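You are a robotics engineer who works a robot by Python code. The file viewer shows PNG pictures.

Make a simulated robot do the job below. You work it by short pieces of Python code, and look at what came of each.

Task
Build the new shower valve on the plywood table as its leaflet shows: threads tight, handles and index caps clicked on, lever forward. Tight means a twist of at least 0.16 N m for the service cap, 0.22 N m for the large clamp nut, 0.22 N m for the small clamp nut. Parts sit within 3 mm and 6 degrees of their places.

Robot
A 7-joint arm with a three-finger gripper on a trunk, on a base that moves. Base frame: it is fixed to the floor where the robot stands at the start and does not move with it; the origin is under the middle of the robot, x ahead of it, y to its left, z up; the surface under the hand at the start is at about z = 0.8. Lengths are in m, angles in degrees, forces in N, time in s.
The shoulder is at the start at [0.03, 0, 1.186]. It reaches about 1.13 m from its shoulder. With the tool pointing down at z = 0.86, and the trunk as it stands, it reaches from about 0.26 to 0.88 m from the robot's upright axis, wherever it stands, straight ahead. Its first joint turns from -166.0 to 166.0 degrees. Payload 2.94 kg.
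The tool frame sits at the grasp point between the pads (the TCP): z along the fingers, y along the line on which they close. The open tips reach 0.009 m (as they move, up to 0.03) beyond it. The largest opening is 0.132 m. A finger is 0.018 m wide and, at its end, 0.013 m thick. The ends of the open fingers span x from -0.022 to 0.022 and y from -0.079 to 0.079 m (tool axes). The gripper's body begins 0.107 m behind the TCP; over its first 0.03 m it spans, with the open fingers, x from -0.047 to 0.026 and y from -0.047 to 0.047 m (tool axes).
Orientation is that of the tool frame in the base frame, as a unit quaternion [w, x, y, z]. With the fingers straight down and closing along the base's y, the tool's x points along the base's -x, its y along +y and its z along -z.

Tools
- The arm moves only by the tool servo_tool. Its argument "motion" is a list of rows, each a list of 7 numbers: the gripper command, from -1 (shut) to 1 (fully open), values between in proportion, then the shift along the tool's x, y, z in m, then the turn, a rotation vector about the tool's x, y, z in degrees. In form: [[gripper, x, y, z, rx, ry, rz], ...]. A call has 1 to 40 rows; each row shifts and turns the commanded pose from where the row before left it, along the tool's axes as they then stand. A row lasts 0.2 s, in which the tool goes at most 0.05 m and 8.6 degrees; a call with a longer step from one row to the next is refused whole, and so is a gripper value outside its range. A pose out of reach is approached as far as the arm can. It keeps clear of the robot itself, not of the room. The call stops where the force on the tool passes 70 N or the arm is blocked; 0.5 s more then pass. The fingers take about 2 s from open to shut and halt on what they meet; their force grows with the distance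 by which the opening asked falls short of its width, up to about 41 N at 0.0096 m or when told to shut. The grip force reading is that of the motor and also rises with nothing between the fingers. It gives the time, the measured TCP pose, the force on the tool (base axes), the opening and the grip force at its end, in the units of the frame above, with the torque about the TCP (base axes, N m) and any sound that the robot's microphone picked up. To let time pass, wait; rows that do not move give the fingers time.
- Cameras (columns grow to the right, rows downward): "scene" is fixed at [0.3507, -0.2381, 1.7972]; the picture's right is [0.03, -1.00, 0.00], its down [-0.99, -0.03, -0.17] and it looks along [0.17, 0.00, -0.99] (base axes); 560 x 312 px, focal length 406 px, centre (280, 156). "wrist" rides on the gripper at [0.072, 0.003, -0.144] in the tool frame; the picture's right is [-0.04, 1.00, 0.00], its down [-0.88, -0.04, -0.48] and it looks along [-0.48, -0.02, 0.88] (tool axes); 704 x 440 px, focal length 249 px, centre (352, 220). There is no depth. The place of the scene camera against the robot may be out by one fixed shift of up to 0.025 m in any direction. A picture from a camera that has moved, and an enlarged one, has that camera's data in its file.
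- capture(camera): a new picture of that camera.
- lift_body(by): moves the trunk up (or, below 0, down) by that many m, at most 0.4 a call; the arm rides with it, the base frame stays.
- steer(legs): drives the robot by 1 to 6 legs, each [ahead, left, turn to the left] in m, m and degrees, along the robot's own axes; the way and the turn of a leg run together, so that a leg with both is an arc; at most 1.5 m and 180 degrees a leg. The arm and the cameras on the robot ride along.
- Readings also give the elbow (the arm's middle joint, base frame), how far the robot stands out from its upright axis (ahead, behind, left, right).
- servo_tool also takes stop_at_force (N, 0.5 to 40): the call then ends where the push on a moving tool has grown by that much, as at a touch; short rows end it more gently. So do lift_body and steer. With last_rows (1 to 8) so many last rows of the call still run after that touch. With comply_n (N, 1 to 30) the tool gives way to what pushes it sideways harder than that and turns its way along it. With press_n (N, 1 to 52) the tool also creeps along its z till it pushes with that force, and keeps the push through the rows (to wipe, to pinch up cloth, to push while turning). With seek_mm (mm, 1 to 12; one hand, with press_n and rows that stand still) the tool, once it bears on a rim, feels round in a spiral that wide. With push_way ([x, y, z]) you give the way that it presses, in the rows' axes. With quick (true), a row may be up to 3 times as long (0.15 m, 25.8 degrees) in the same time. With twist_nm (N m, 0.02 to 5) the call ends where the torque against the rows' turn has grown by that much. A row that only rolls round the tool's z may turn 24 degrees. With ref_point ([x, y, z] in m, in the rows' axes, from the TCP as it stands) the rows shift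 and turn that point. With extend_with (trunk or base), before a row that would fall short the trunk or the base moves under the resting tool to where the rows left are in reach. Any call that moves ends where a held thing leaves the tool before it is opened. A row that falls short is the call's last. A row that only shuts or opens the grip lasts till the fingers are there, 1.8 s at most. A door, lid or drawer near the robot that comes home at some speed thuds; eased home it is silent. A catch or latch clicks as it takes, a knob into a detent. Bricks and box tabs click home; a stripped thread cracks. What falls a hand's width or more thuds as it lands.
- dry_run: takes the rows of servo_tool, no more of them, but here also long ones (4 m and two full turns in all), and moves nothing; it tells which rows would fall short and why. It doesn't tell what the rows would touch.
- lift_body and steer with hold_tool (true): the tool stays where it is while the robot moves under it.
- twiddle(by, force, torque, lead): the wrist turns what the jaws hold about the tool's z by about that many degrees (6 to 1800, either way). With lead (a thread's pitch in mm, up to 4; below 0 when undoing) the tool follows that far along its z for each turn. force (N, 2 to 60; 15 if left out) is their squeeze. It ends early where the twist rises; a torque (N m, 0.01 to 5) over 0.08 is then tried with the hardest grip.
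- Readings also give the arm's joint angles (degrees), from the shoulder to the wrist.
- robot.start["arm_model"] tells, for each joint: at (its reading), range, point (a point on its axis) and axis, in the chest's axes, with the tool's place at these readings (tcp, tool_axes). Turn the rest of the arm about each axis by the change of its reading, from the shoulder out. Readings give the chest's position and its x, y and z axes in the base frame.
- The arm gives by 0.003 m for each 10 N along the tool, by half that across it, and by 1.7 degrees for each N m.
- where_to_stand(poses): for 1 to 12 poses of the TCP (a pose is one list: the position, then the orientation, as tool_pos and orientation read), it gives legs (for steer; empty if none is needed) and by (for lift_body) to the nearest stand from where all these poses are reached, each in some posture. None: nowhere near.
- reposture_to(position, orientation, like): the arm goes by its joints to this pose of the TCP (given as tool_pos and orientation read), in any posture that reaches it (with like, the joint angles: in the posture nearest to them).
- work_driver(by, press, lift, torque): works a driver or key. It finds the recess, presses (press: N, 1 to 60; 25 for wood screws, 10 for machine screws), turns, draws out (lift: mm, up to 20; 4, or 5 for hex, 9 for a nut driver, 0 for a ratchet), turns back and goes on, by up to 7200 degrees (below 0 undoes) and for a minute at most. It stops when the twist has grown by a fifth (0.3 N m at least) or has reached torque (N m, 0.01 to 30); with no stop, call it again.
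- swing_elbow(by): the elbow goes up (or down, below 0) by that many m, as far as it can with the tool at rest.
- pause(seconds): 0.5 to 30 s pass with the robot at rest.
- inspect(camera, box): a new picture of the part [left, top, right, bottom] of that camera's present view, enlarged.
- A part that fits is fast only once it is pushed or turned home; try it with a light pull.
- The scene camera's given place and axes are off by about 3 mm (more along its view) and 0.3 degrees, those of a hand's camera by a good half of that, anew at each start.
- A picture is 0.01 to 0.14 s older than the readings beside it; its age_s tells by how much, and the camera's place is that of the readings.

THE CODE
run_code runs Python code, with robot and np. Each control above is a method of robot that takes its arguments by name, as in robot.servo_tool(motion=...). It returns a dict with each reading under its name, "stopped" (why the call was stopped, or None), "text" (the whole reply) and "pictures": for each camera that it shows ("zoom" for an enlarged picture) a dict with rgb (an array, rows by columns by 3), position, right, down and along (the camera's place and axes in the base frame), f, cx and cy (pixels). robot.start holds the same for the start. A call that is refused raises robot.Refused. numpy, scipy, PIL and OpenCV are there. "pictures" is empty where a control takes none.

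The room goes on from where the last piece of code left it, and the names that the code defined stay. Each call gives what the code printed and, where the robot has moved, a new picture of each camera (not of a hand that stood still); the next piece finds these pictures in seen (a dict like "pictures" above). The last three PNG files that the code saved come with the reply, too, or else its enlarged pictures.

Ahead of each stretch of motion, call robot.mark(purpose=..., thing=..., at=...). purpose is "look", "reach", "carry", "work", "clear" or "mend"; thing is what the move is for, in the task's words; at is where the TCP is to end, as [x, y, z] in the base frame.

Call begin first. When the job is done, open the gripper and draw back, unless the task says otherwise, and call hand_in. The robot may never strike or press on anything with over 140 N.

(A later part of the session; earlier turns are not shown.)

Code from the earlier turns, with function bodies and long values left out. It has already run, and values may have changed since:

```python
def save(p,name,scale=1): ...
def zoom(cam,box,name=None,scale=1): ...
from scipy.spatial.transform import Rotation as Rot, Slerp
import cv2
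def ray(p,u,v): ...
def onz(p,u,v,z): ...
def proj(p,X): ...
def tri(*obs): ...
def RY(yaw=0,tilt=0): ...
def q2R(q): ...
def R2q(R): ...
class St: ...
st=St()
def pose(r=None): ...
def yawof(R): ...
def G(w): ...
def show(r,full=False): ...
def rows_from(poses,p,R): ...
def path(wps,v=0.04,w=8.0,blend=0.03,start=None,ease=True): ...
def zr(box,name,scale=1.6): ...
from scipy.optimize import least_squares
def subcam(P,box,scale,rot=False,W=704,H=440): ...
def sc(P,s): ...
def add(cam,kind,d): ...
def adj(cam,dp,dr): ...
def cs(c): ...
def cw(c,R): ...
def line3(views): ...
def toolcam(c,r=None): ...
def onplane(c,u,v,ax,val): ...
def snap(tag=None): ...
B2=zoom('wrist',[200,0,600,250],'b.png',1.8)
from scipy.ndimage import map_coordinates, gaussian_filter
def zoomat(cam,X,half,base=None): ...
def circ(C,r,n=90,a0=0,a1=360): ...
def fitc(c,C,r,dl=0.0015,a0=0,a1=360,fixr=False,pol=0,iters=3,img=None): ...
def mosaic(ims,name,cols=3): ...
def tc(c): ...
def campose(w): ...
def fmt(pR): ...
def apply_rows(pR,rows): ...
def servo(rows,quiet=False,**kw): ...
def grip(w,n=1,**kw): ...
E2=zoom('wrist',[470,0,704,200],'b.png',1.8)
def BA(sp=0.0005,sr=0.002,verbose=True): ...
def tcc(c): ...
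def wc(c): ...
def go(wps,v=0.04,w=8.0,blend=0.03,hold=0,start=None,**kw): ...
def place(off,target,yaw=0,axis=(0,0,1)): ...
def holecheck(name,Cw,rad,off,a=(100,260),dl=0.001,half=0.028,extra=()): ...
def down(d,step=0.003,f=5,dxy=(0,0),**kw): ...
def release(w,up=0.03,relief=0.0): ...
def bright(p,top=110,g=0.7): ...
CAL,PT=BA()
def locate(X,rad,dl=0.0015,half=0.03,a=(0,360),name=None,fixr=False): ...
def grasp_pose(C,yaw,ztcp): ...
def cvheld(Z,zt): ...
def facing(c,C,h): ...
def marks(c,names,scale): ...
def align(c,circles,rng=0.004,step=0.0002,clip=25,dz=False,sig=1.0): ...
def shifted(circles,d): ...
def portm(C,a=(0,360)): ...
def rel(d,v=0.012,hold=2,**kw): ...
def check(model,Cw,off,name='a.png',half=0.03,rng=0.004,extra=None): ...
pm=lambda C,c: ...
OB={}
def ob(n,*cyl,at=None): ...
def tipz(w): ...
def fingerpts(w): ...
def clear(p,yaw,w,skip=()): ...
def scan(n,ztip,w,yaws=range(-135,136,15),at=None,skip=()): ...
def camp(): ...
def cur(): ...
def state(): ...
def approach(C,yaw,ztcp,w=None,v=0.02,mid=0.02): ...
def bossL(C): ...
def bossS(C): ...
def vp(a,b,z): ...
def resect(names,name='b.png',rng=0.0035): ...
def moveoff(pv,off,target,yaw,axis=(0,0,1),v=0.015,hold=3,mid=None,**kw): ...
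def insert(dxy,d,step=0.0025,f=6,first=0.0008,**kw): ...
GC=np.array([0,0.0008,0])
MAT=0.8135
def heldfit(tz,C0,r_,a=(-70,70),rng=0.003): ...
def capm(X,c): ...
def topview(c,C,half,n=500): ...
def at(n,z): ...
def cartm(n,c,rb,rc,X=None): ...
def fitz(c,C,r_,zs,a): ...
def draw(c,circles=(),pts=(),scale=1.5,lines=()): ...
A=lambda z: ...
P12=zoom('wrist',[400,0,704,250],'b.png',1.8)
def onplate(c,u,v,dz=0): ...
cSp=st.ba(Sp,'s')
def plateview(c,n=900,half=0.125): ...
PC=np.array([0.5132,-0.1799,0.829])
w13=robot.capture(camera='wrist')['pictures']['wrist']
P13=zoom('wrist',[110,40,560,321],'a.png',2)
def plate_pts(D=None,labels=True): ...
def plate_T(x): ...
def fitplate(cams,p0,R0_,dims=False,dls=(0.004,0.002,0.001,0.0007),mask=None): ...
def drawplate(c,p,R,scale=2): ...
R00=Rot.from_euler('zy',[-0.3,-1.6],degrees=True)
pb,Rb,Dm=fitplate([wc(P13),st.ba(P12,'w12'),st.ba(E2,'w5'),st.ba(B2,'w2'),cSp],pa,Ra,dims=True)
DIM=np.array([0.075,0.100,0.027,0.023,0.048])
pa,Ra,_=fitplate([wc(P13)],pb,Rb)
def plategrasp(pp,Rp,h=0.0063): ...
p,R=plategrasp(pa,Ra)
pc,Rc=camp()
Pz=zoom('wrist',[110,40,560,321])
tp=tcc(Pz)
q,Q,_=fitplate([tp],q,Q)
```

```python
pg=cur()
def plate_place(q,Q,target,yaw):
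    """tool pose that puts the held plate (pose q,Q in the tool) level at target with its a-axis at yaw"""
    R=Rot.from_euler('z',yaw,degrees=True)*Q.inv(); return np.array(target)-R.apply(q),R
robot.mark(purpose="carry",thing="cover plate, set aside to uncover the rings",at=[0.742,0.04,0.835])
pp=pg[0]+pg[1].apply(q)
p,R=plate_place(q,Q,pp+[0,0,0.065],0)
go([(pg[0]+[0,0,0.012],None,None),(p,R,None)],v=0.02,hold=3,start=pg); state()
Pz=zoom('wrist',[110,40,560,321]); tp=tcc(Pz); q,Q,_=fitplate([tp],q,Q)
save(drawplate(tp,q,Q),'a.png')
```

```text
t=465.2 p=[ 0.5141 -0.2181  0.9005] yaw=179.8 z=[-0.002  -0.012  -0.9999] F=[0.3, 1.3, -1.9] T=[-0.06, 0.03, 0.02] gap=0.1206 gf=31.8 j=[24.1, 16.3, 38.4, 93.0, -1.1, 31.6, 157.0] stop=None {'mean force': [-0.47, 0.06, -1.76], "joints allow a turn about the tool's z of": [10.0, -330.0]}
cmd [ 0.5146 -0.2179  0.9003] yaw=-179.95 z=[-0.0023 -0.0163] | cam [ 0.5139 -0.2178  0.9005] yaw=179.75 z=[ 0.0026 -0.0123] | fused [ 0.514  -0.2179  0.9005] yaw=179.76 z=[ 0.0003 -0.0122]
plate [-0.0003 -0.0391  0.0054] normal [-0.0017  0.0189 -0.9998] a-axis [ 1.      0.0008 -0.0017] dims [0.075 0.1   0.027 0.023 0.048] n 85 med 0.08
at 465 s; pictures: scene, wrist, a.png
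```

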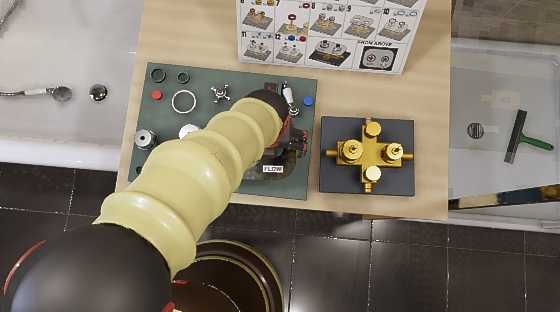

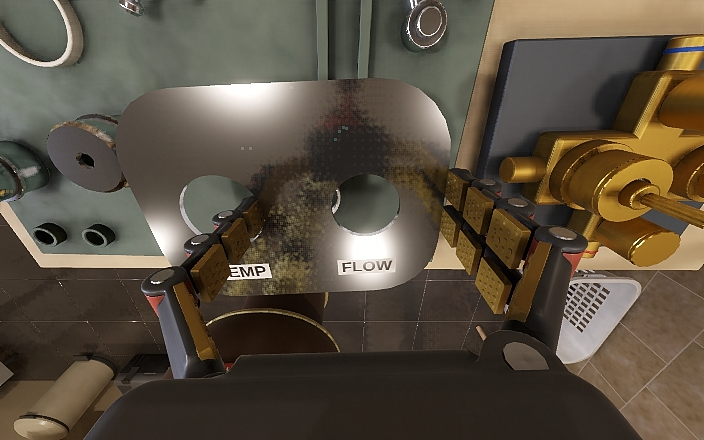

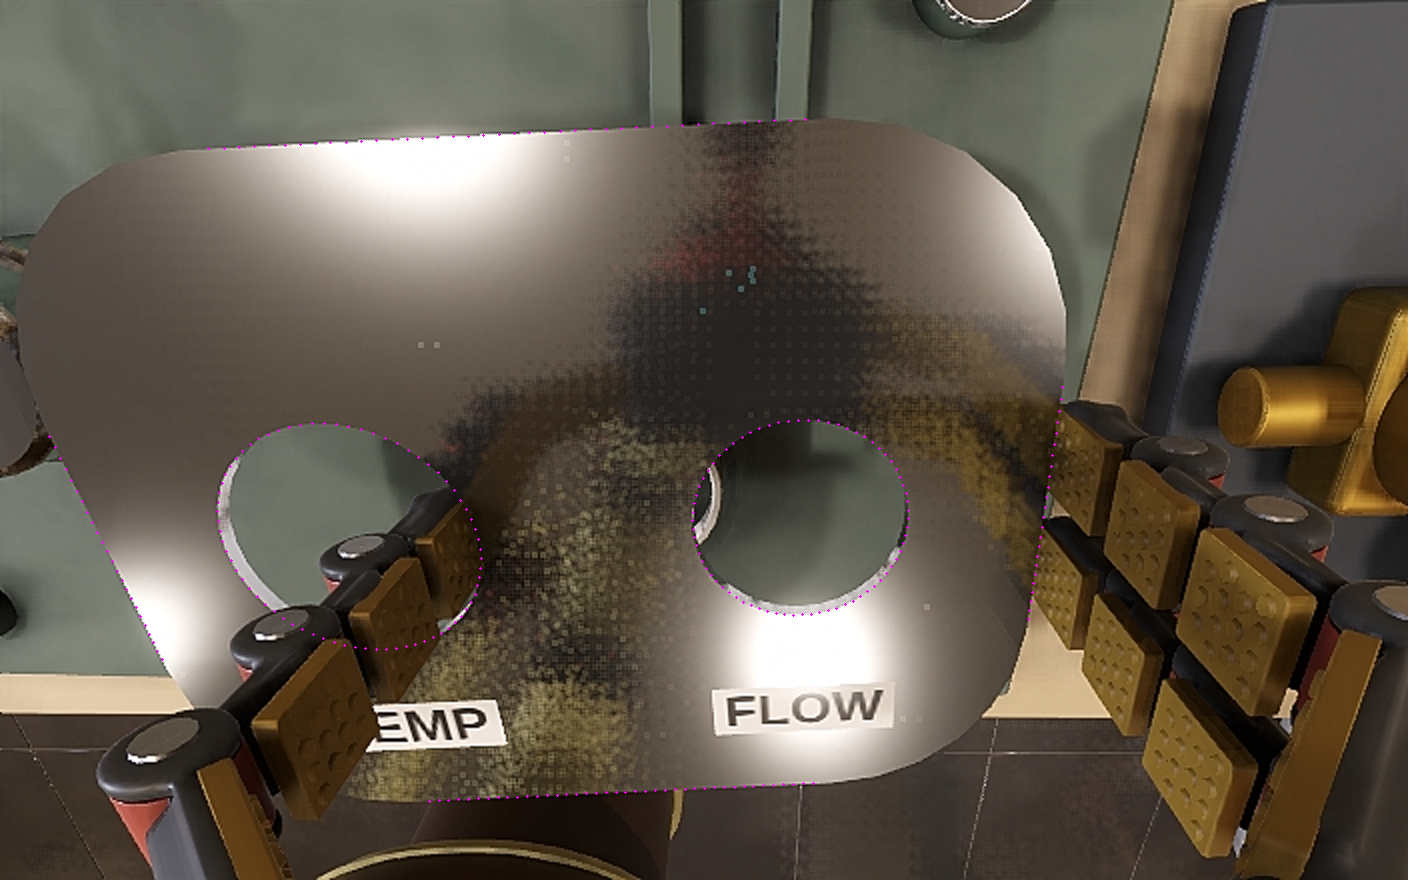

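```python
TT=np.array([0.703,0.040,0.8285])
p,R=plate_place(q,Q,TT+[0,0,0.02],90)
pm_,Rm=plate_place(q,Q,TT+[-0.015,-0.02,0.066],82)
wps=[(pm_,Rm,None),(p,R,None)]
print(robot.dry_run(motion=path(wps,v=0.03,w=7,start=cur()))['text'])
go(wps,v=0.03,w=7,hold=3); state()
Pz=zoom('wrist',[110,40,560,321]); tp=tcc(Pz); q,Q,_=fitplate([tp],q,Q)
pc,Rc=camp(); print('plate at',pc+Rc.apply(q),(Rc*Q).apply([0,0,1]))
S14=zoom('scene',[200,105,320,195],'a.png',2)
```

```text
every row is in reach
t=469.6 p=[0.7422 0.0403 0.8525] yaw=-89.8 z=[ 0.0113 -0.0028 -0.9999] F=[-0.1, 0.2, -1.7] T=[-0.01, -0.07, -0.02] gap=0.1206 gf=31.2 j=[-3.3, 43.3, 27.5, 63.7, -0.3, 44.5, 93.3] stop=None {'mean force': [0.12, 0.19, -2.01], "joints allow a turn about the tool's z of": [80.0, -260.0]}
cmd [0.742  0.0403 0.8546] yaw=-89.96 z=[ 0.0189 -0.0017] | cam [0.7419 0.0414 0.8535] yaw=-89.73 z=[ 0.0113 -0.0007] | fused [0.742  0.0408 0.853 ] yaw=-89.78 z=[ 0.0113 -0.0017]
plate [-0.0003 -0.0391  0.0053] normal [-0.0012  0.0174 -0.9998] a-axis [ 1.      0.0004 -0.0012] dims [0.075 0.1   0.027 0.023 0.048] n 77 med 0.1
plate at [0.7028 0.0409 0.8477] [ 0.0061 -0.0004  1.    ]
at 470 s; pictures: scene, wrist, a.png
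```

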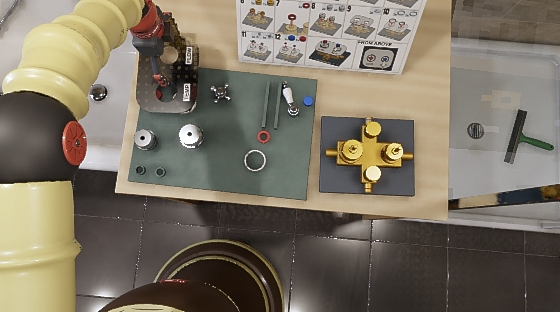

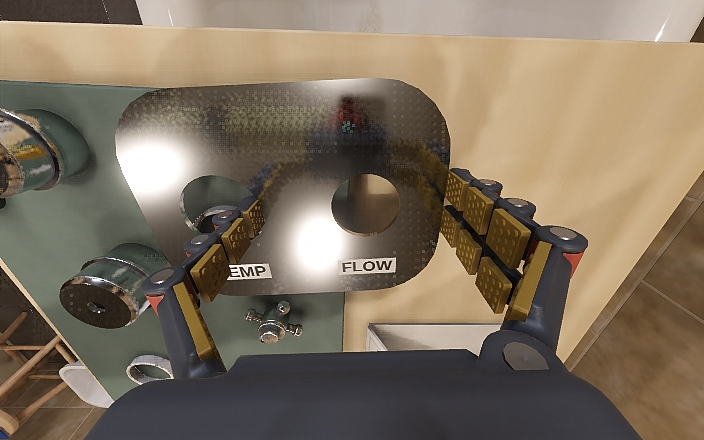

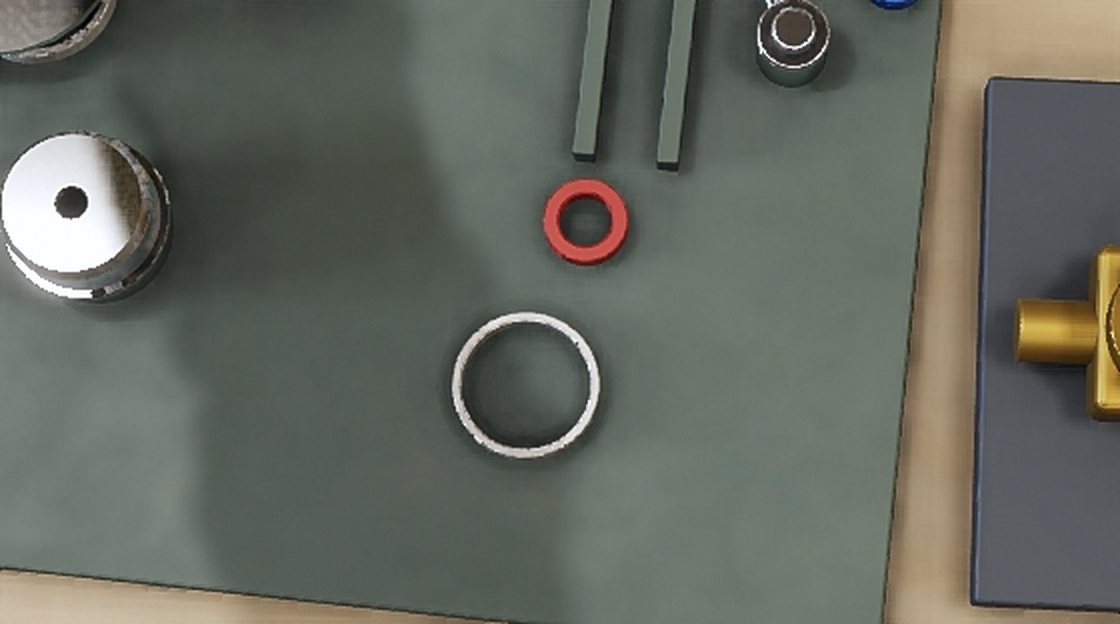

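```python
insert((0,0),0.024,step=0.003,f=3,first=0.002)
pc,Rc=cur(); print('plate at',pc+Rc.apply(q),(Rc*Q).apply([0,0,1]))
Pz=zoom('wrist',[110,40,560,321]); tp=tcc(Pz); q,Q,_=fitplate([tp],q,Q)
c=cs(S14); X=onz(sc(c,2),586,219,MAT+0.008); C,r_,qq=fitc(c,X,0.015,0.002,iters=3); print('red ring',C,r_,qq); C2,r2_,qq=fitc(c,C,0.0095,0.0015); print(C2,r2_,qq); PT['stop']=C2
X=onz(sc(c,2),526,385,MAT+0.0095); C,r_,qq=fitc(c,X,0.026,0.001); print('small ring',C,r_,qq); PT['ringS']=C
```

```text
t=471.9 p=[0.7407 0.0403 0.8346] yaw=-89.8 z=[ 0.0113 -0.0028 -0.9999] F=[0.1, 0.5, -0.4] T=[0.04, -0.01, -0.03] gap=0.1206 gf=31.6 j=[-3.3, 44.9, 27.8, 62.9, -0.2, 43.4, 93.2] stop=stopped in row 9: the force on the tool changed by as much as was asked; the commanded pose now lies on the row's line, as far along as the tool got {"joints allow a turn about the tool's z of": [80.0, -260.0], 'stopped in row 9': "the force on the tool changed by as much as was asked; the commanded pose now lies on the row's line, as far along as the tool got"}
plate at [0.7022 0.0397 0.8285] [0.0055 0.0001 1.    ]
plate [-0.0003 -0.0391  0.0052] normal [-0.0042  0.0165 -0.9999] a-axis [ 1.      0.0001 -0.0042] dims [0.075 0.1   0.027 0.023 0.048] n 84 med 0.1
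red ring [ 0.5531 -0.2005  0.8215] 0.014779369302215989 1.0
[ 0.5529 -0.2004  0.8215] 0.009676856667708986 0.9833333333333333
small ring [ 0.4929 -0.1813  0.823 ] 0.02592493510181947 0.9833333333333333
at 472 s; pictures: scene, wrist, 604_zoom.png
```

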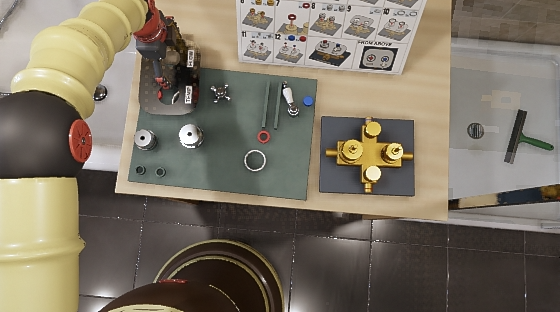

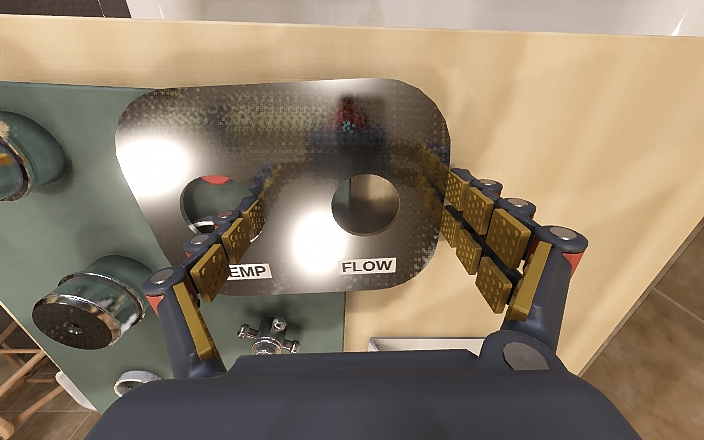

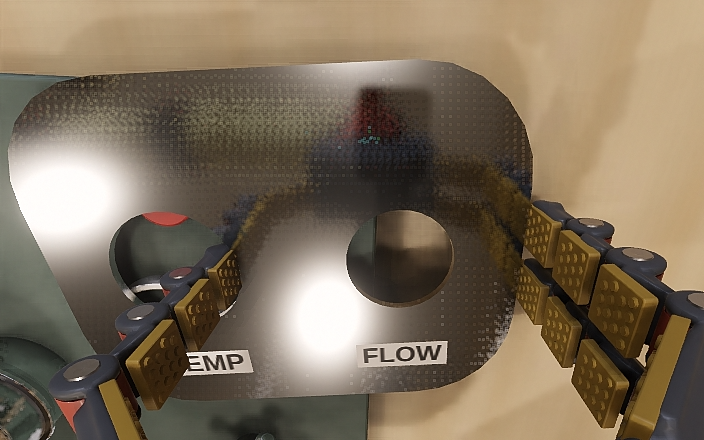

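```python
c=sc(cs(S14),2); eL=onz(c,584,152,0.8275); eR=onz(c,668,162,0.8275); print(eL,eR)
OB['rails']=[(a[:2]+(b[:2]-a[:2])*t_,0.004,0.828) for a,b in((eL+[0.004,0,0],PT['railL']),(eR+[0.004,0,0],PT['railR'])) for t_ in np.linspace(0,1,30)]
OB['plate']=[(np.array([x,y]),0.04,0.829) for x in np.linspace(0.642,0.762,7) for y in np.linspace(0.005,0.075,5)]
ob('ringS',(0.0262,0.824)); ob('stop',(0.015,0.822))
scan('stop',0.815,0.040,range(-90,61,15)); scan('slvL',0.848,0.064,range(-90,61,15)); scan('slvS',0.848,0.056,range(-90,61,15),skip=('slvL',))
robot.mark(purpose="clear",thing="cover plate",at=[0.742,0.04,0.9])
servo([[1,0,0,0,0,0,0]])
Pz=zoom('wrist',[110,40,560,321]); tp=tcc(Pz); q2,Q2,_=fitplate([tp],q,Q); pc,Rc=cur(); PLATE=(pc+Rc.apply(q2),Rc*Q2); print(PLATE[0],PLATE[1].apply([0,0,1]))
save(drawplate(tp,q2,Q2),'a.png')
```

```text
[ 0.5764 -0.1995  0.8275] [ 0.5734 -0.2295  0.8275]
stop [(-90, -0.0025, 'rails'), (-75, -0.002, 'rails'), (-60, -0.0023, 'rails'), (-45, -0.0022, 'rails'), (-30, 0.0015, 'rails'), (-15, 0.0086, 'rails'), (0, 0.011, 'rails'), (15, 0.0028, 'rails'), (30, -0.0022, 'ringS'), (45, -0.0024, 'ringS'), (60, 0.0003, 'rails')]
slvL [(-90, 0.022, 'plate'), (-75, 0.0243, 'plate'), (-60, 0.0232, 'plate'), (-45, 0.0215, 'plate'), (-30, 0.0233, 'plate'), (-15, 0.0292, 'plate'), (0, 0.0372, 'slvS'), (15, 0.0366, 'slvS'), (30, 0.0324, 'slvS'), (45, 0.0352, 'slvS'), (60, 0.0347, 'plate')]
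slvS [(-90, 0.0307, 'holder'), (-75, 0.0289, 'plate'), (-60, 0.0285, 'plate'), (-45, 0.0322, 'plate'), (-30, 0.0397, 'plate'), (-15, 0.0477, 'plate'), (0, 0.0458, 'holder'), (15, 0.0392, 'holder'), (30, 0.032, 'holder'), (45, 0.0282, 'holder'), (60, 0.0291, 'holder')]
t=472.6 p=[0.7409 0.04   0.8348] yaw=-89.8 z=[ 0.0099 -0.0014 -0.9999] F=[0.3, 0.6, 0.3] T=[-0.02, 0.01, -0.01] gap=0.1319 gf=0.0 j=[-3.3, 44.9, 27.7, 62.9, -0.3, 43.5, 93.2] stop=None {'mean force': [-0.31, 0.29, -0.1], "joints allow a turn about the tool's z of": [80.0, -260.0]}
plate [-0.0001 -0.0392  0.0058] normal [-0.0011  0.0122 -0.9999] a-axis [ 1.     -0.0003 -0.0011] dims [0.075 0.1   0.027 0.023 0.048] n 84 med 0.07
[0.7023 0.0397 0.8283] [ 0.0014 -0.0002  1.    ]
at 473 s; pictures: scene, wrist, a.png
```

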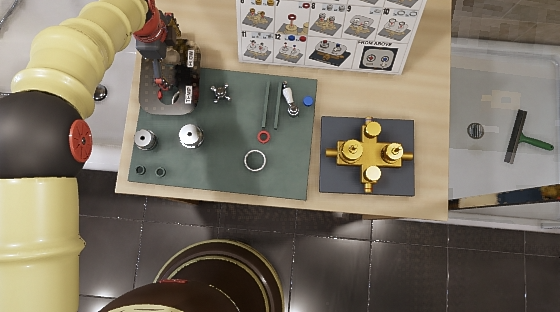

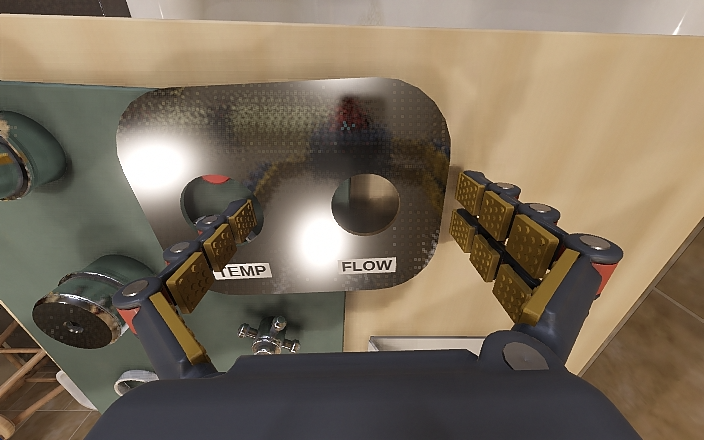

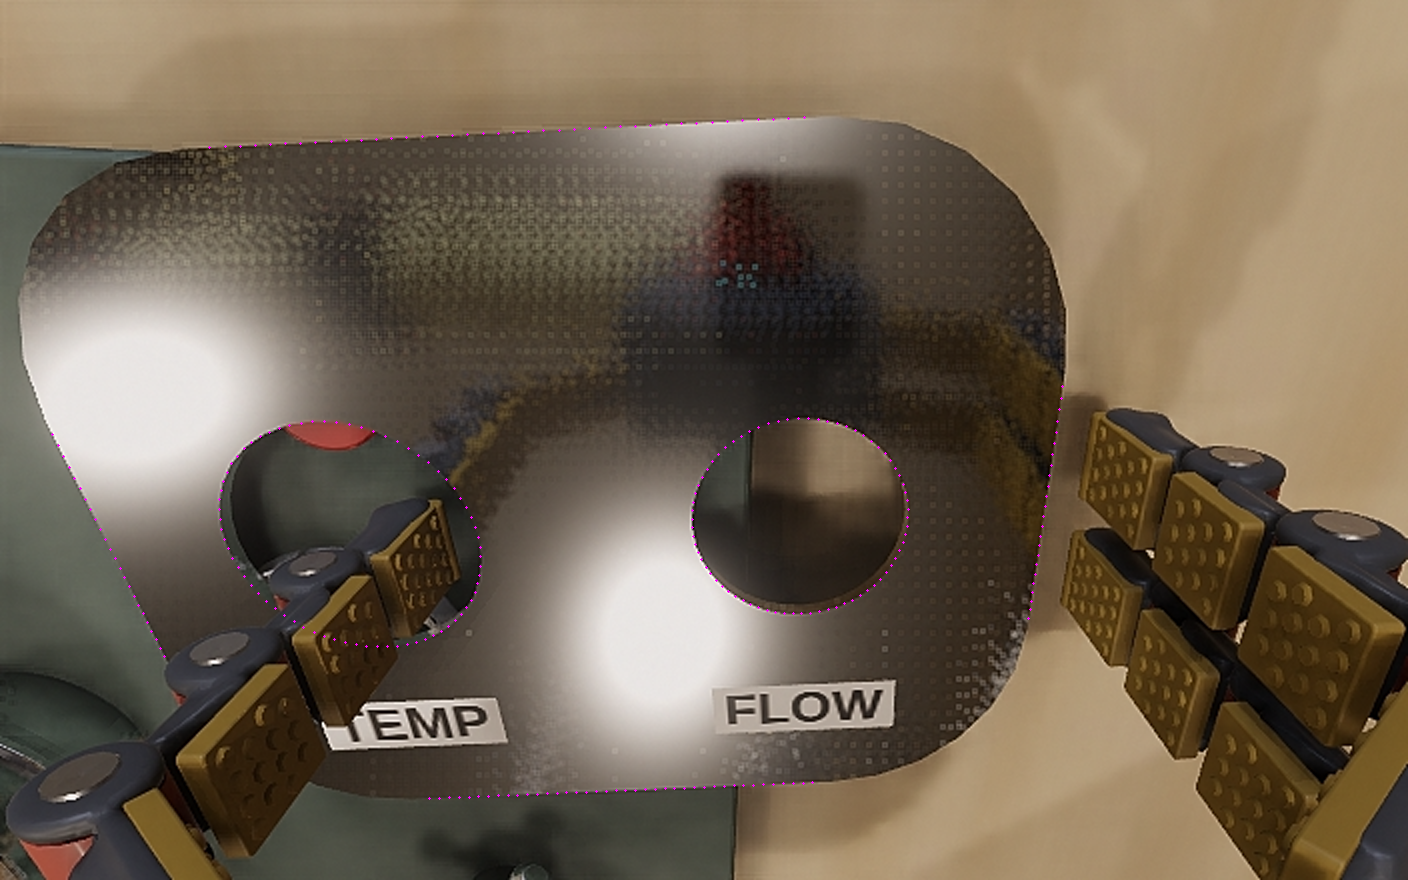

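```python
pc,Rc=cur()
X=PT['stop']; p,R=grasp_pose(X,-5,0.8445)
robot.mark(purpose="reach",thing="red stop ring",at=list(map(float,p)))
go([(pc+[0,0,0.02],Rc,None),(pc+[-0.005,-0.005,0.085],Rc,None),(p+[0.02,0.02,0.085],R,G(0.040)),(p+[0,0,0.055],R,None),(p+[0,0,0.03],R,None)],hold=3)
state()
z=zoomat('wrist',X,0.028); zw=wc(z)
d,s=align(zw,[(X,0.0097),(X,0.0145)],0.003); C=X+d; print(C,s)
C1,r1_,qq=fitc(zw,C,0.0145,0.001,*(np.array(facing(zw,X,80))+180)); print(C1,r1_,qq); C0,r0_,qq=fitc(zw,C,0.0097,0.0008,*facing(zw,X,90)); print(C0,r0_,qq)
zs=np.arange(0.808,0.822,0.0005); pr=fitz(zw,C1,r1_,zs,facing(zw,X,40)); print(np.c_[zs,pr.round()].T)
save(draw(zw,[(C1,r1_),(C0,r0_),([C1[0],C1[1],MAT],r1_)],scale=1.6),'a.png')
```

```text
t=477.1 p=[ 0.552  -0.2006  0.8742] yaw=-4.7 z=[ 0.008  -0.0003 -1.    ] F=[-0.7, 0.2, 0.3] T=[-0.02, 0.0, -0.03] gap=0.04 gf=0.0 j=[21.2, 21.8, 37.9, 88.0, 0.4, 31.6, -16.8] stop=None {'mean force': [0.18, -0.24, -0.4], "joints allow a turn about the tool's z of": [180.0, -150.0]}
cmd [ 0.5528 -0.2012  0.8745] yaw=-5.00 z=[-0.  0.] | cam [ 0.5521 -0.2014  0.8735] yaw=-4.75 z=[0.0042 0.0002] | fused [ 0.5521 -0.201   0.8739] yaw=-4.73 z=[ 0.0061 -0.    ]
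[ 0.5529 -0.2002  0.8215] 0.4148183737614881
[ 0.5527 -0.2002  0.8215] 0.015076946207266892 1.0
[ 0.5527 -0.2002  0.8215] 0.009545501826773809 0.9166666666666667
[[  0.808    0.8085   0.809    0.8095   0.81     0.8105   0.811    0.8115   0.812    0.8125   0.813    0.8135   0.814    0.8145   0.815    0.8155   0.816
    0.8165   0.817    0.8175   0.818    0.8185   0.819    0.8195   0.82     0.8205   0.821    0.8215]
 [174.     170.     167.     163.     159.     154.     149.     146.     145.     140.     123.     110.     111.     117.     123.     128.     133.
  137.     142.     146.     149.     153.     155.     158.     161.     162.     163.     169.    ]]
at 477 s; pictures: scene, wrist, a.png
```

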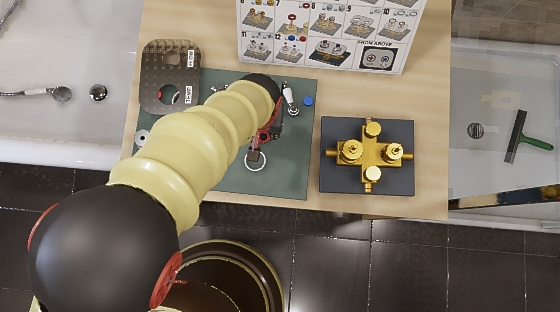

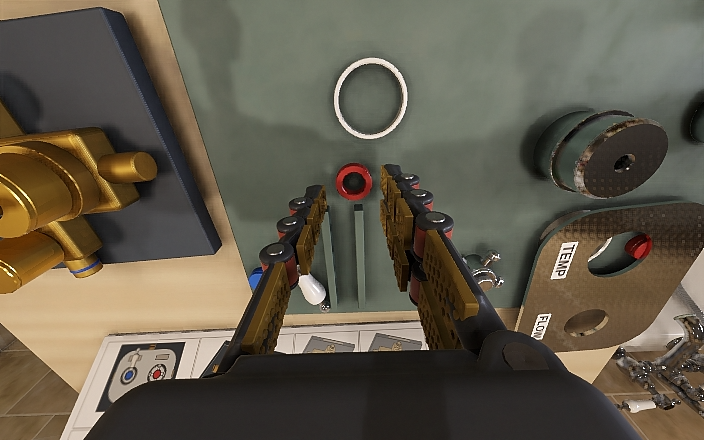

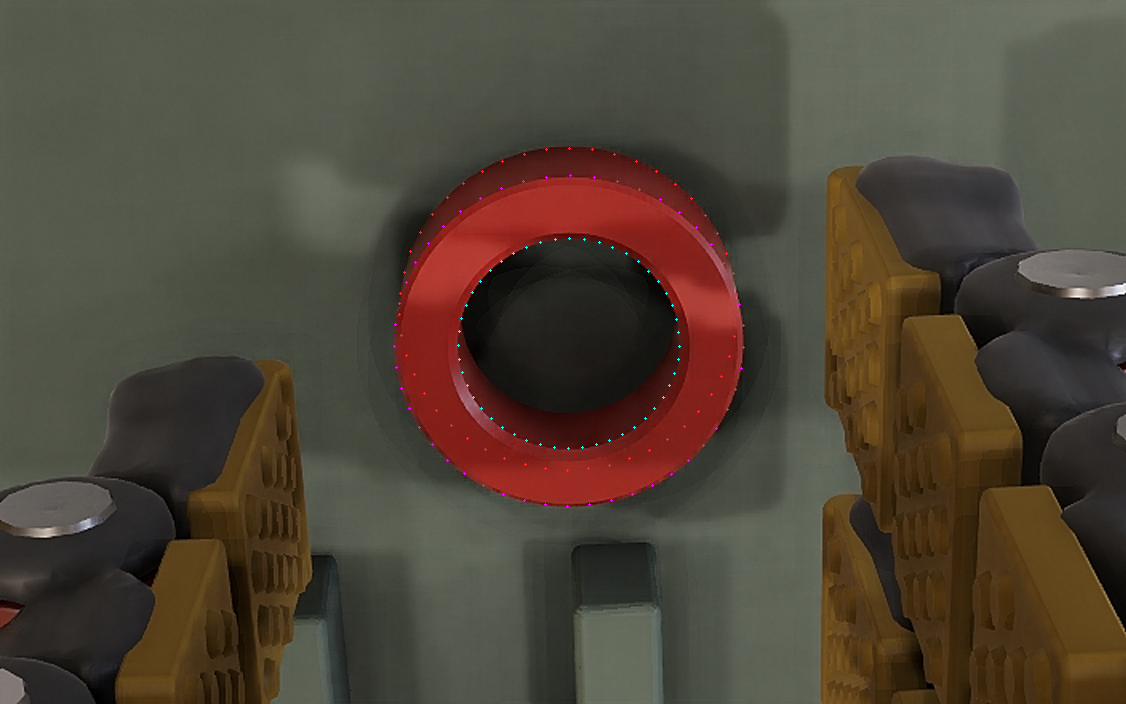

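```python
import inspect as _i
w=robot.capture(camera='wrist')['pictures']['wrist']; s_=robot.capture(camera='scene')['pictures']['scene']
save(w,'w.png',1.5); save(s_,'s.png',2); print(fmt(cur()))
```

```text
[ 0.5521 -0.201   0.8739] yaw=-4.73 z=[ 0.0061 -0.    ]
at 477 s; pictures: w.png, s.png
```

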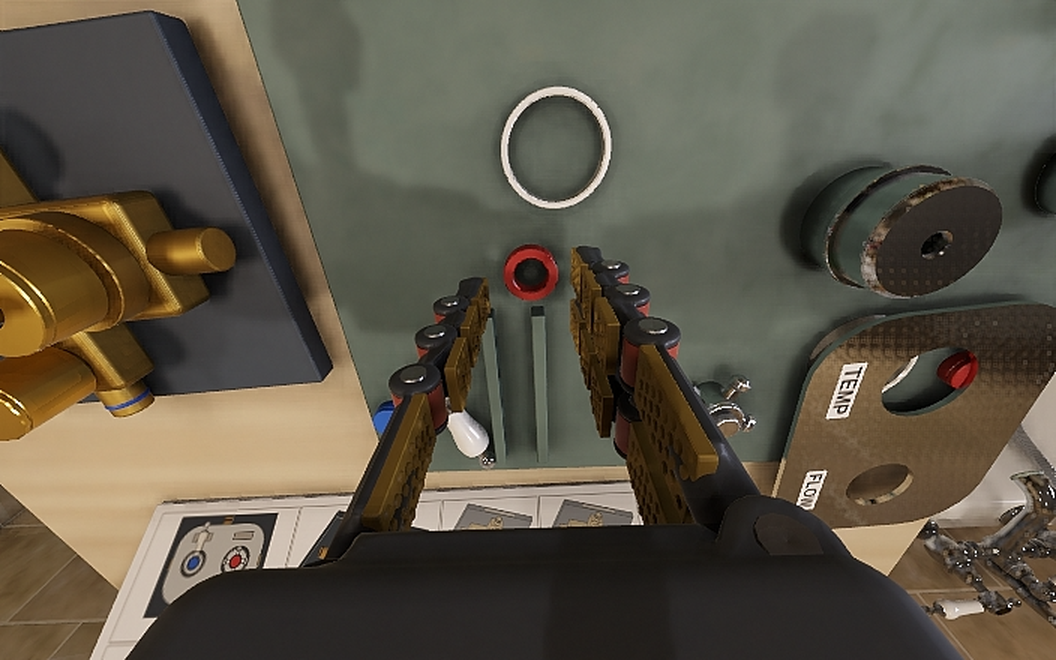

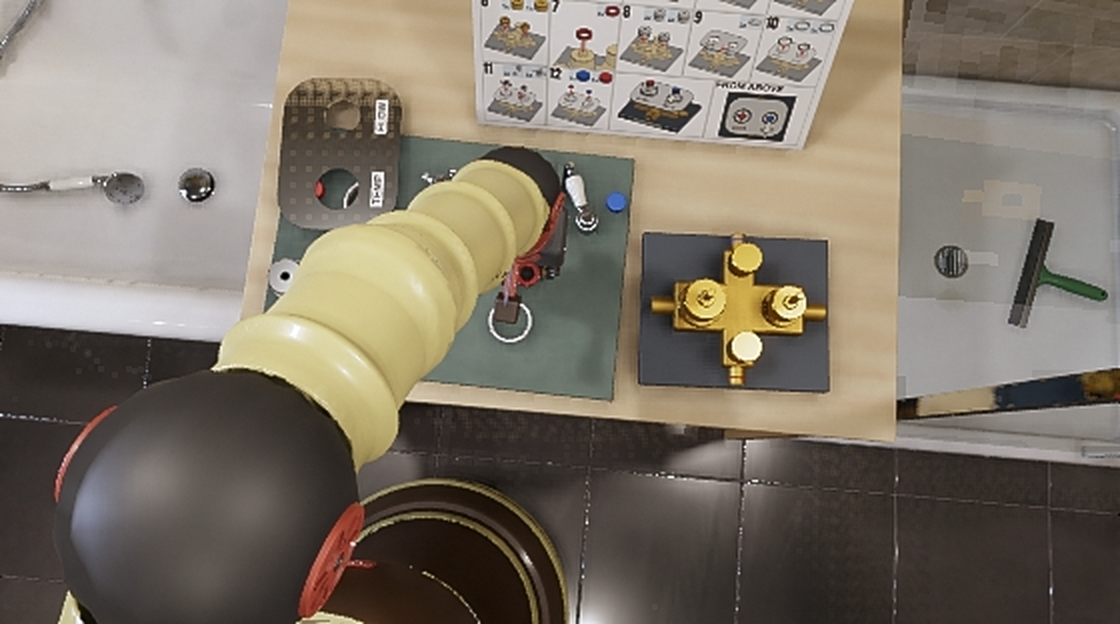

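```python
z=zoomat('wrist',C1,0.03,w); save(z,'a.png',1.2)
z2=zoom('scene',[265,0,365,56],'b.png',2)
z3=zoom('scene',[300,28,410,80],'c.png',2)
c=wc(z); print(fitc(c,C1,0.015))
```

```text
(array([ 0.5528, -0.2002,  0.8215]), np.float64(0.015038190548586464), 0.9833333333333333)
at 477 s; pictures: a.png, b.png, c.png
```

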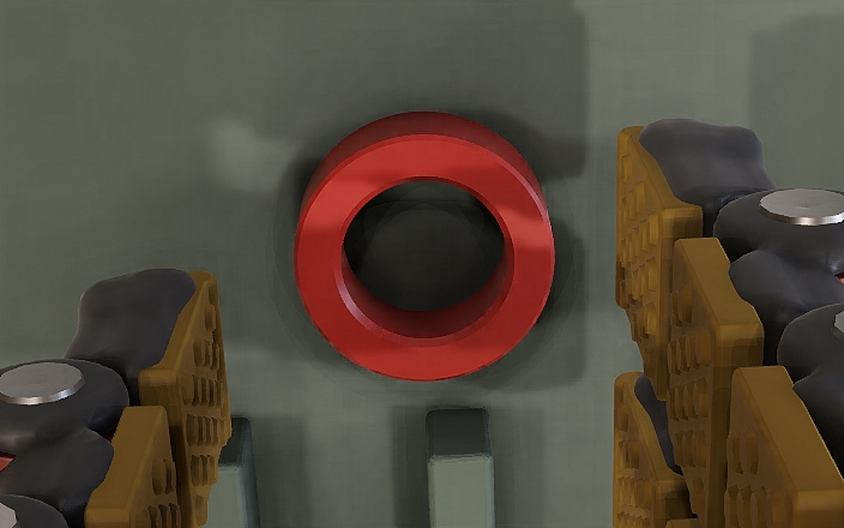

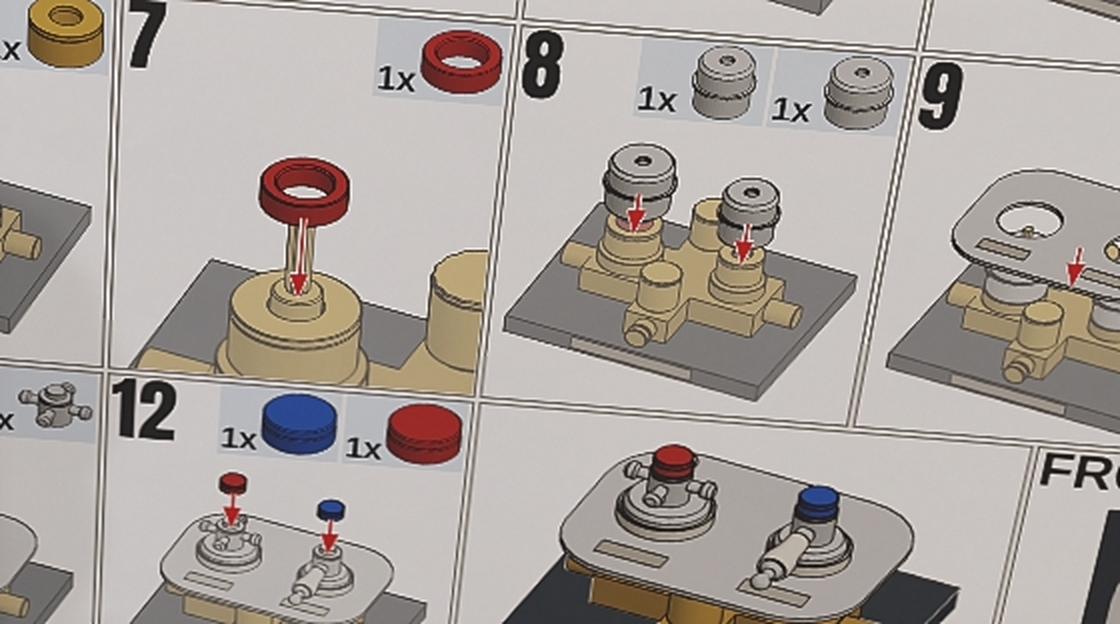

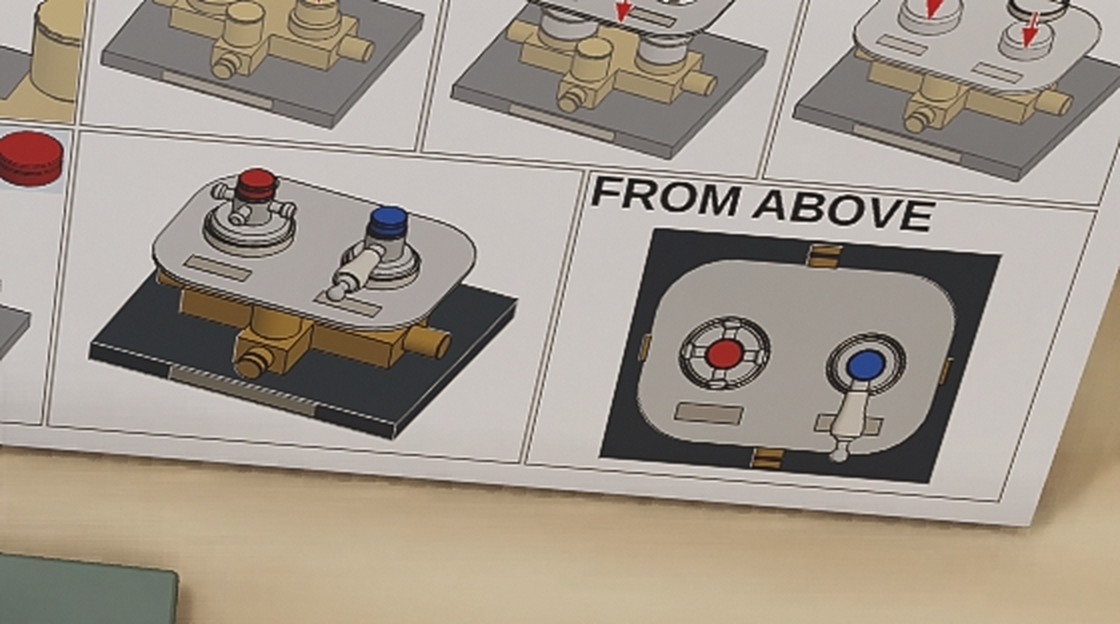

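```python
robot.mark(purpose='reach',thing='red stop ring',at=[0.553,-0.201,0.8445])
pc,Rc=camp(); pf,Rf=cur()
p,R=grasp_pose(C1,-5,0.8445); p[:2]+=(pf-pc)[:2]
r=go([(p+[0,0,0.012],R,None),(p,R,None)],v=0.012,start=(pf,Rf),stop_at_force=2.5)
state()
if not r['stopped']:
    r=grip(0.024)
    w=robot.capture(camera='wrist')['pictures']['wrist']; z=zoomat('wrist',C1,0.03,w); save(z,'a.png',1.2)
```

```text
t=478.7 p=[ 0.5543 -0.2005  0.8433] yaw=-5.4 z=[-0.004   0.0002 -1.    ] F=[0.1, -0.3, 0.1] T=[0.03, 0.0, 0.0] gap=0.04 gf=0.1 j=[21.0, 25.1, 38.7, 86.2, 0.0, 29.9, -15.8] stop=None {"joints allow a turn about the tool's z of": [180.0, -150.0]}
cmd [ 0.5526 -0.2006  0.8445] yaw=-5.00 z=[ 0. -0.] | cam [ 0.5537 -0.202   0.8432] yaw=-5.21 z=[-0.0079  0.0014] | fused [ 0.554  -0.2012  0.8433] yaw=-5.30 z=[-0.006   0.0008]
t=479.6 p=[ 0.5543 -0.2002  0.8436] yaw=-5.4 z=[-0.006   0.0003 -1.    ] F=[0.6, 0.2, 0.0] T=[-0.03, 0.0, 0.01] gap=0.029 gf=18.4 j=[21.0, 25.2, 38.7, 86.2, 0.1, 30.0, -15.8] stop=None {'mean force': [0.04, 0.05, -0.04], "joints allow a turn about the tool's z of": [180.0, -150.0]}
at 480 s; pictures: scene, wrist, a.png
```

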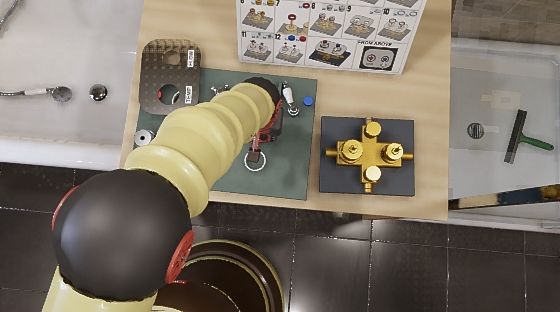

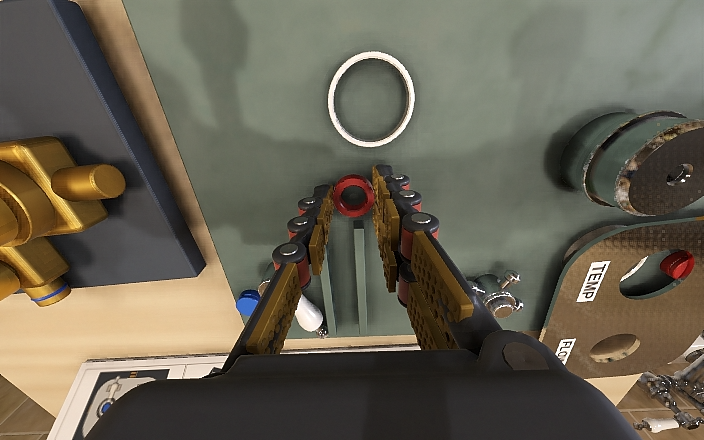

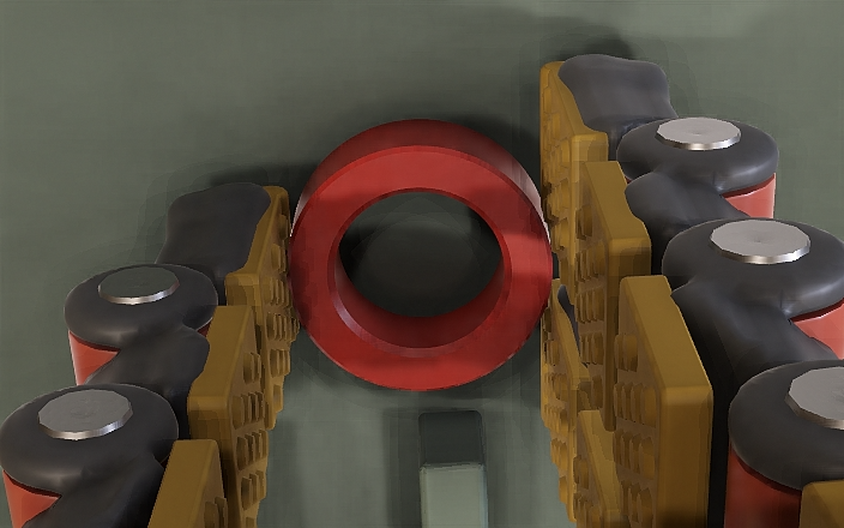

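```python
tz=tcc(z)
off=heldfit(tz,[0,0.0008,0.0220],0.015,(0,360))
print(fitc(tz,off,0.015))
robot.mark(purpose='carry',thing='red stop ring',at=[0.513,-0.408,0.92])
p0,R_=cur(); 
tgt=np.array([*PT['pL'][:2],0.945])
p,R=place(off,tgt,-5)
r=go([(p0+[0,0,0.05],None,None),(np.array([p[0]+0.008,p[1]+0.07,p[2]+0.012]),R,None),(p+[0,0,0.012],R,None),(p,R,None)],v=0.04,blend=0.03,hold=2)
state()
```

```text
held [-0.0004  0.0007  0.022 ] 0.57
(array([-0.0005,  0.0007,  0.022 ]), np.float64(0.015123730803019226), 0.9166666666666666)
t=482.3 p=[ 0.5115 -0.4069  0.9681] yaw=-4.9 z=[ 0.0017 -0.0061 -1.    ] F=[0.0, 0.5, -0.6] T=[0.0, -0.02, 0.03] gap=0.029 gf=17.2 j=[40.3, 23.8, 29.9, 79.5, 0.0, 46.2, -35.4] stop=None {'mean force': [-0.08, -0.36, -0.2], "joints allow a turn about the tool's z of": [200.0, -130.0]}
cmd [ 0.5128 -0.4086  0.967 ] yaw=-5.00 z=[-0. -0.] | cam [ 0.5109 -0.4083  0.9673] yaw=-4.92 z=[ 0.0003 -0.0021] | fused [ 0.5112 -0.4076  0.9677] yaw=-4.93 z=[ 0.001  -0.0041]
at 482 s; pictures: scene, wrist
```

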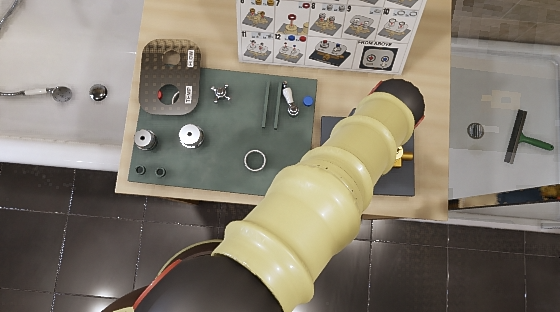

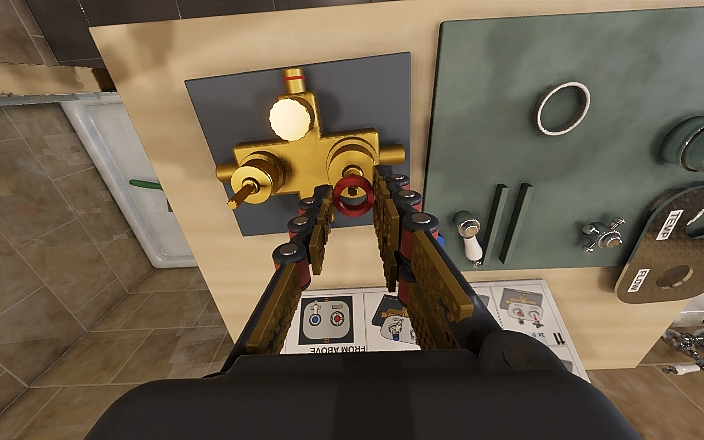

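```python
w=robot.capture(camera='wrist')['pictures']['wrist']
z=zoomat('wrist',[0.513,-0.408,0.92],0.035,w); tz=tcc(z)
off=heldfit(tz,off,0.015,(0,360),0.002)
pv=resect(['cL','cS','tN'])
save(draw(st.fix(z),[(np.r_[PT['pL'][:2],0.8895],0.0226),(np.r_[PT['pL'][:2],0.8944],0.0087),(np.r_[PT['pL'][:2],0.9307],0.0042)]),'a.png')
print(pv[0]+pv[1].apply(off))
```

```text
held [-0.0005  0.0007  0.022 ] 0.43
   cL [-0.0008 -0.0003] 0.88
   cS [-0.0008  0.0001] 0.62
   tN [-0.0007 -0.0006] 0.72
  corr [ 0.0005  0.0006  0.0005 -0.0007 -0.0006 -0.0006] res 2.0 tool [ 0.5115 -0.4078  0.9679] yaw=-4.95 z=[ 0.0009 -0.0028]
[ 0.5121 -0.4072  0.9459]
at 482 s; pictures: b.png, a.png
```

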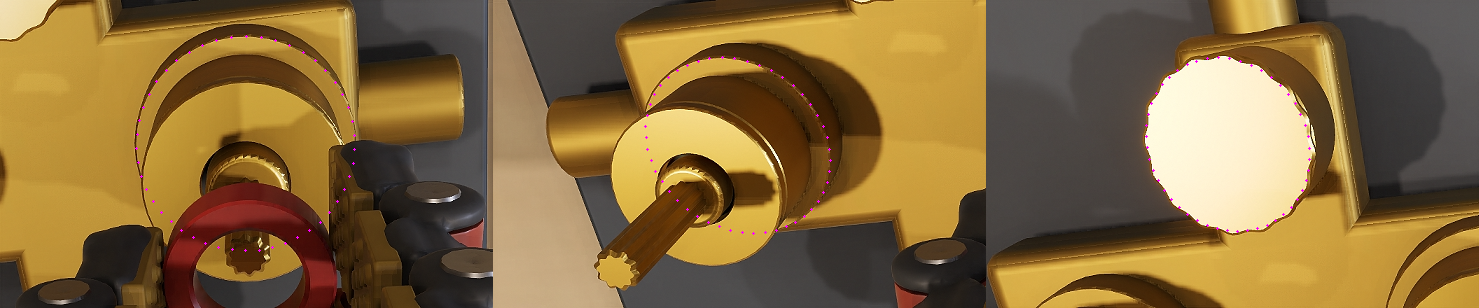

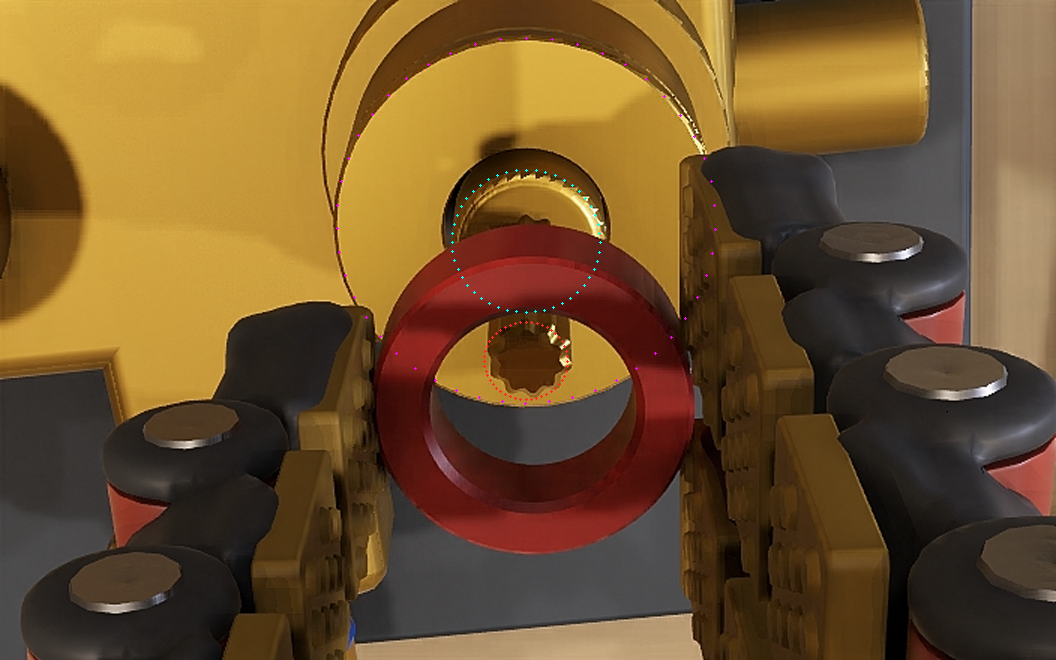

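```python
r=moveoff(pv,off,[*PT['pL'][:2],0.9065],-5,v=0.015,mid=0.02,hold=2)
w=robot.capture(camera='wrist')['pictures']['wrist']
z=zoomat('wrist',[0.513,-0.408,0.90],0.035,w); tz=tcc(z)
off=heldfit(tz,off,0.015,(0,360),0.002)
pv=resect(['cL','cS','tN'])
save(draw(st.fix(z),[(np.r_[PT['pL'][:2],0.8895],0.0226),(np.r_[PT['pL'][:2],0.8944],0.0087),(np.r_[PT['pL'][:2],0.9307],0.0042)]),'a.png')
X=pv[0]+pv[1].apply(off); print(X, PT['pL'][:2]-X[:2])
```

```text
t=483.6 p=[ 0.5139 -0.4082  0.9278] yaw=-4.9 z=[ 0.0017 -0.0061 -1.    ] F=[-0.4, -0.2, -0.7] T=[-0.03, 0.01, 0.0] gap=0.029 gf=18.2 j=[40.3, 26.8, 31.2, 78.6, 0.0, 42.8, -35.4] stop=None {'mean force': [0.07, -0.1, -0.54], "joints allow a turn about the tool's z of": [200.0, -130.0]}
held [-0.0005  0.0007  0.022 ] 0.41
   cL [-0.0003 -0.0006] 0.89
   cS [-0.0004  0.0004] 0.5
   tN [-0.0002 -0.0006] 0.66
  corr [ 0.0001  0.0009  0.0007 -0.0011 -0.0002 -0.0006] res 3.2 tool [ 0.5135 -0.4088  0.9278] yaw=-4.97 z=[ 0.0026 -0.0041]
[ 0.5142 -0.4082  0.9058] [-0.0009  0.0001]
at 484 s; pictures: scene, wrist, b.png, a.png
```

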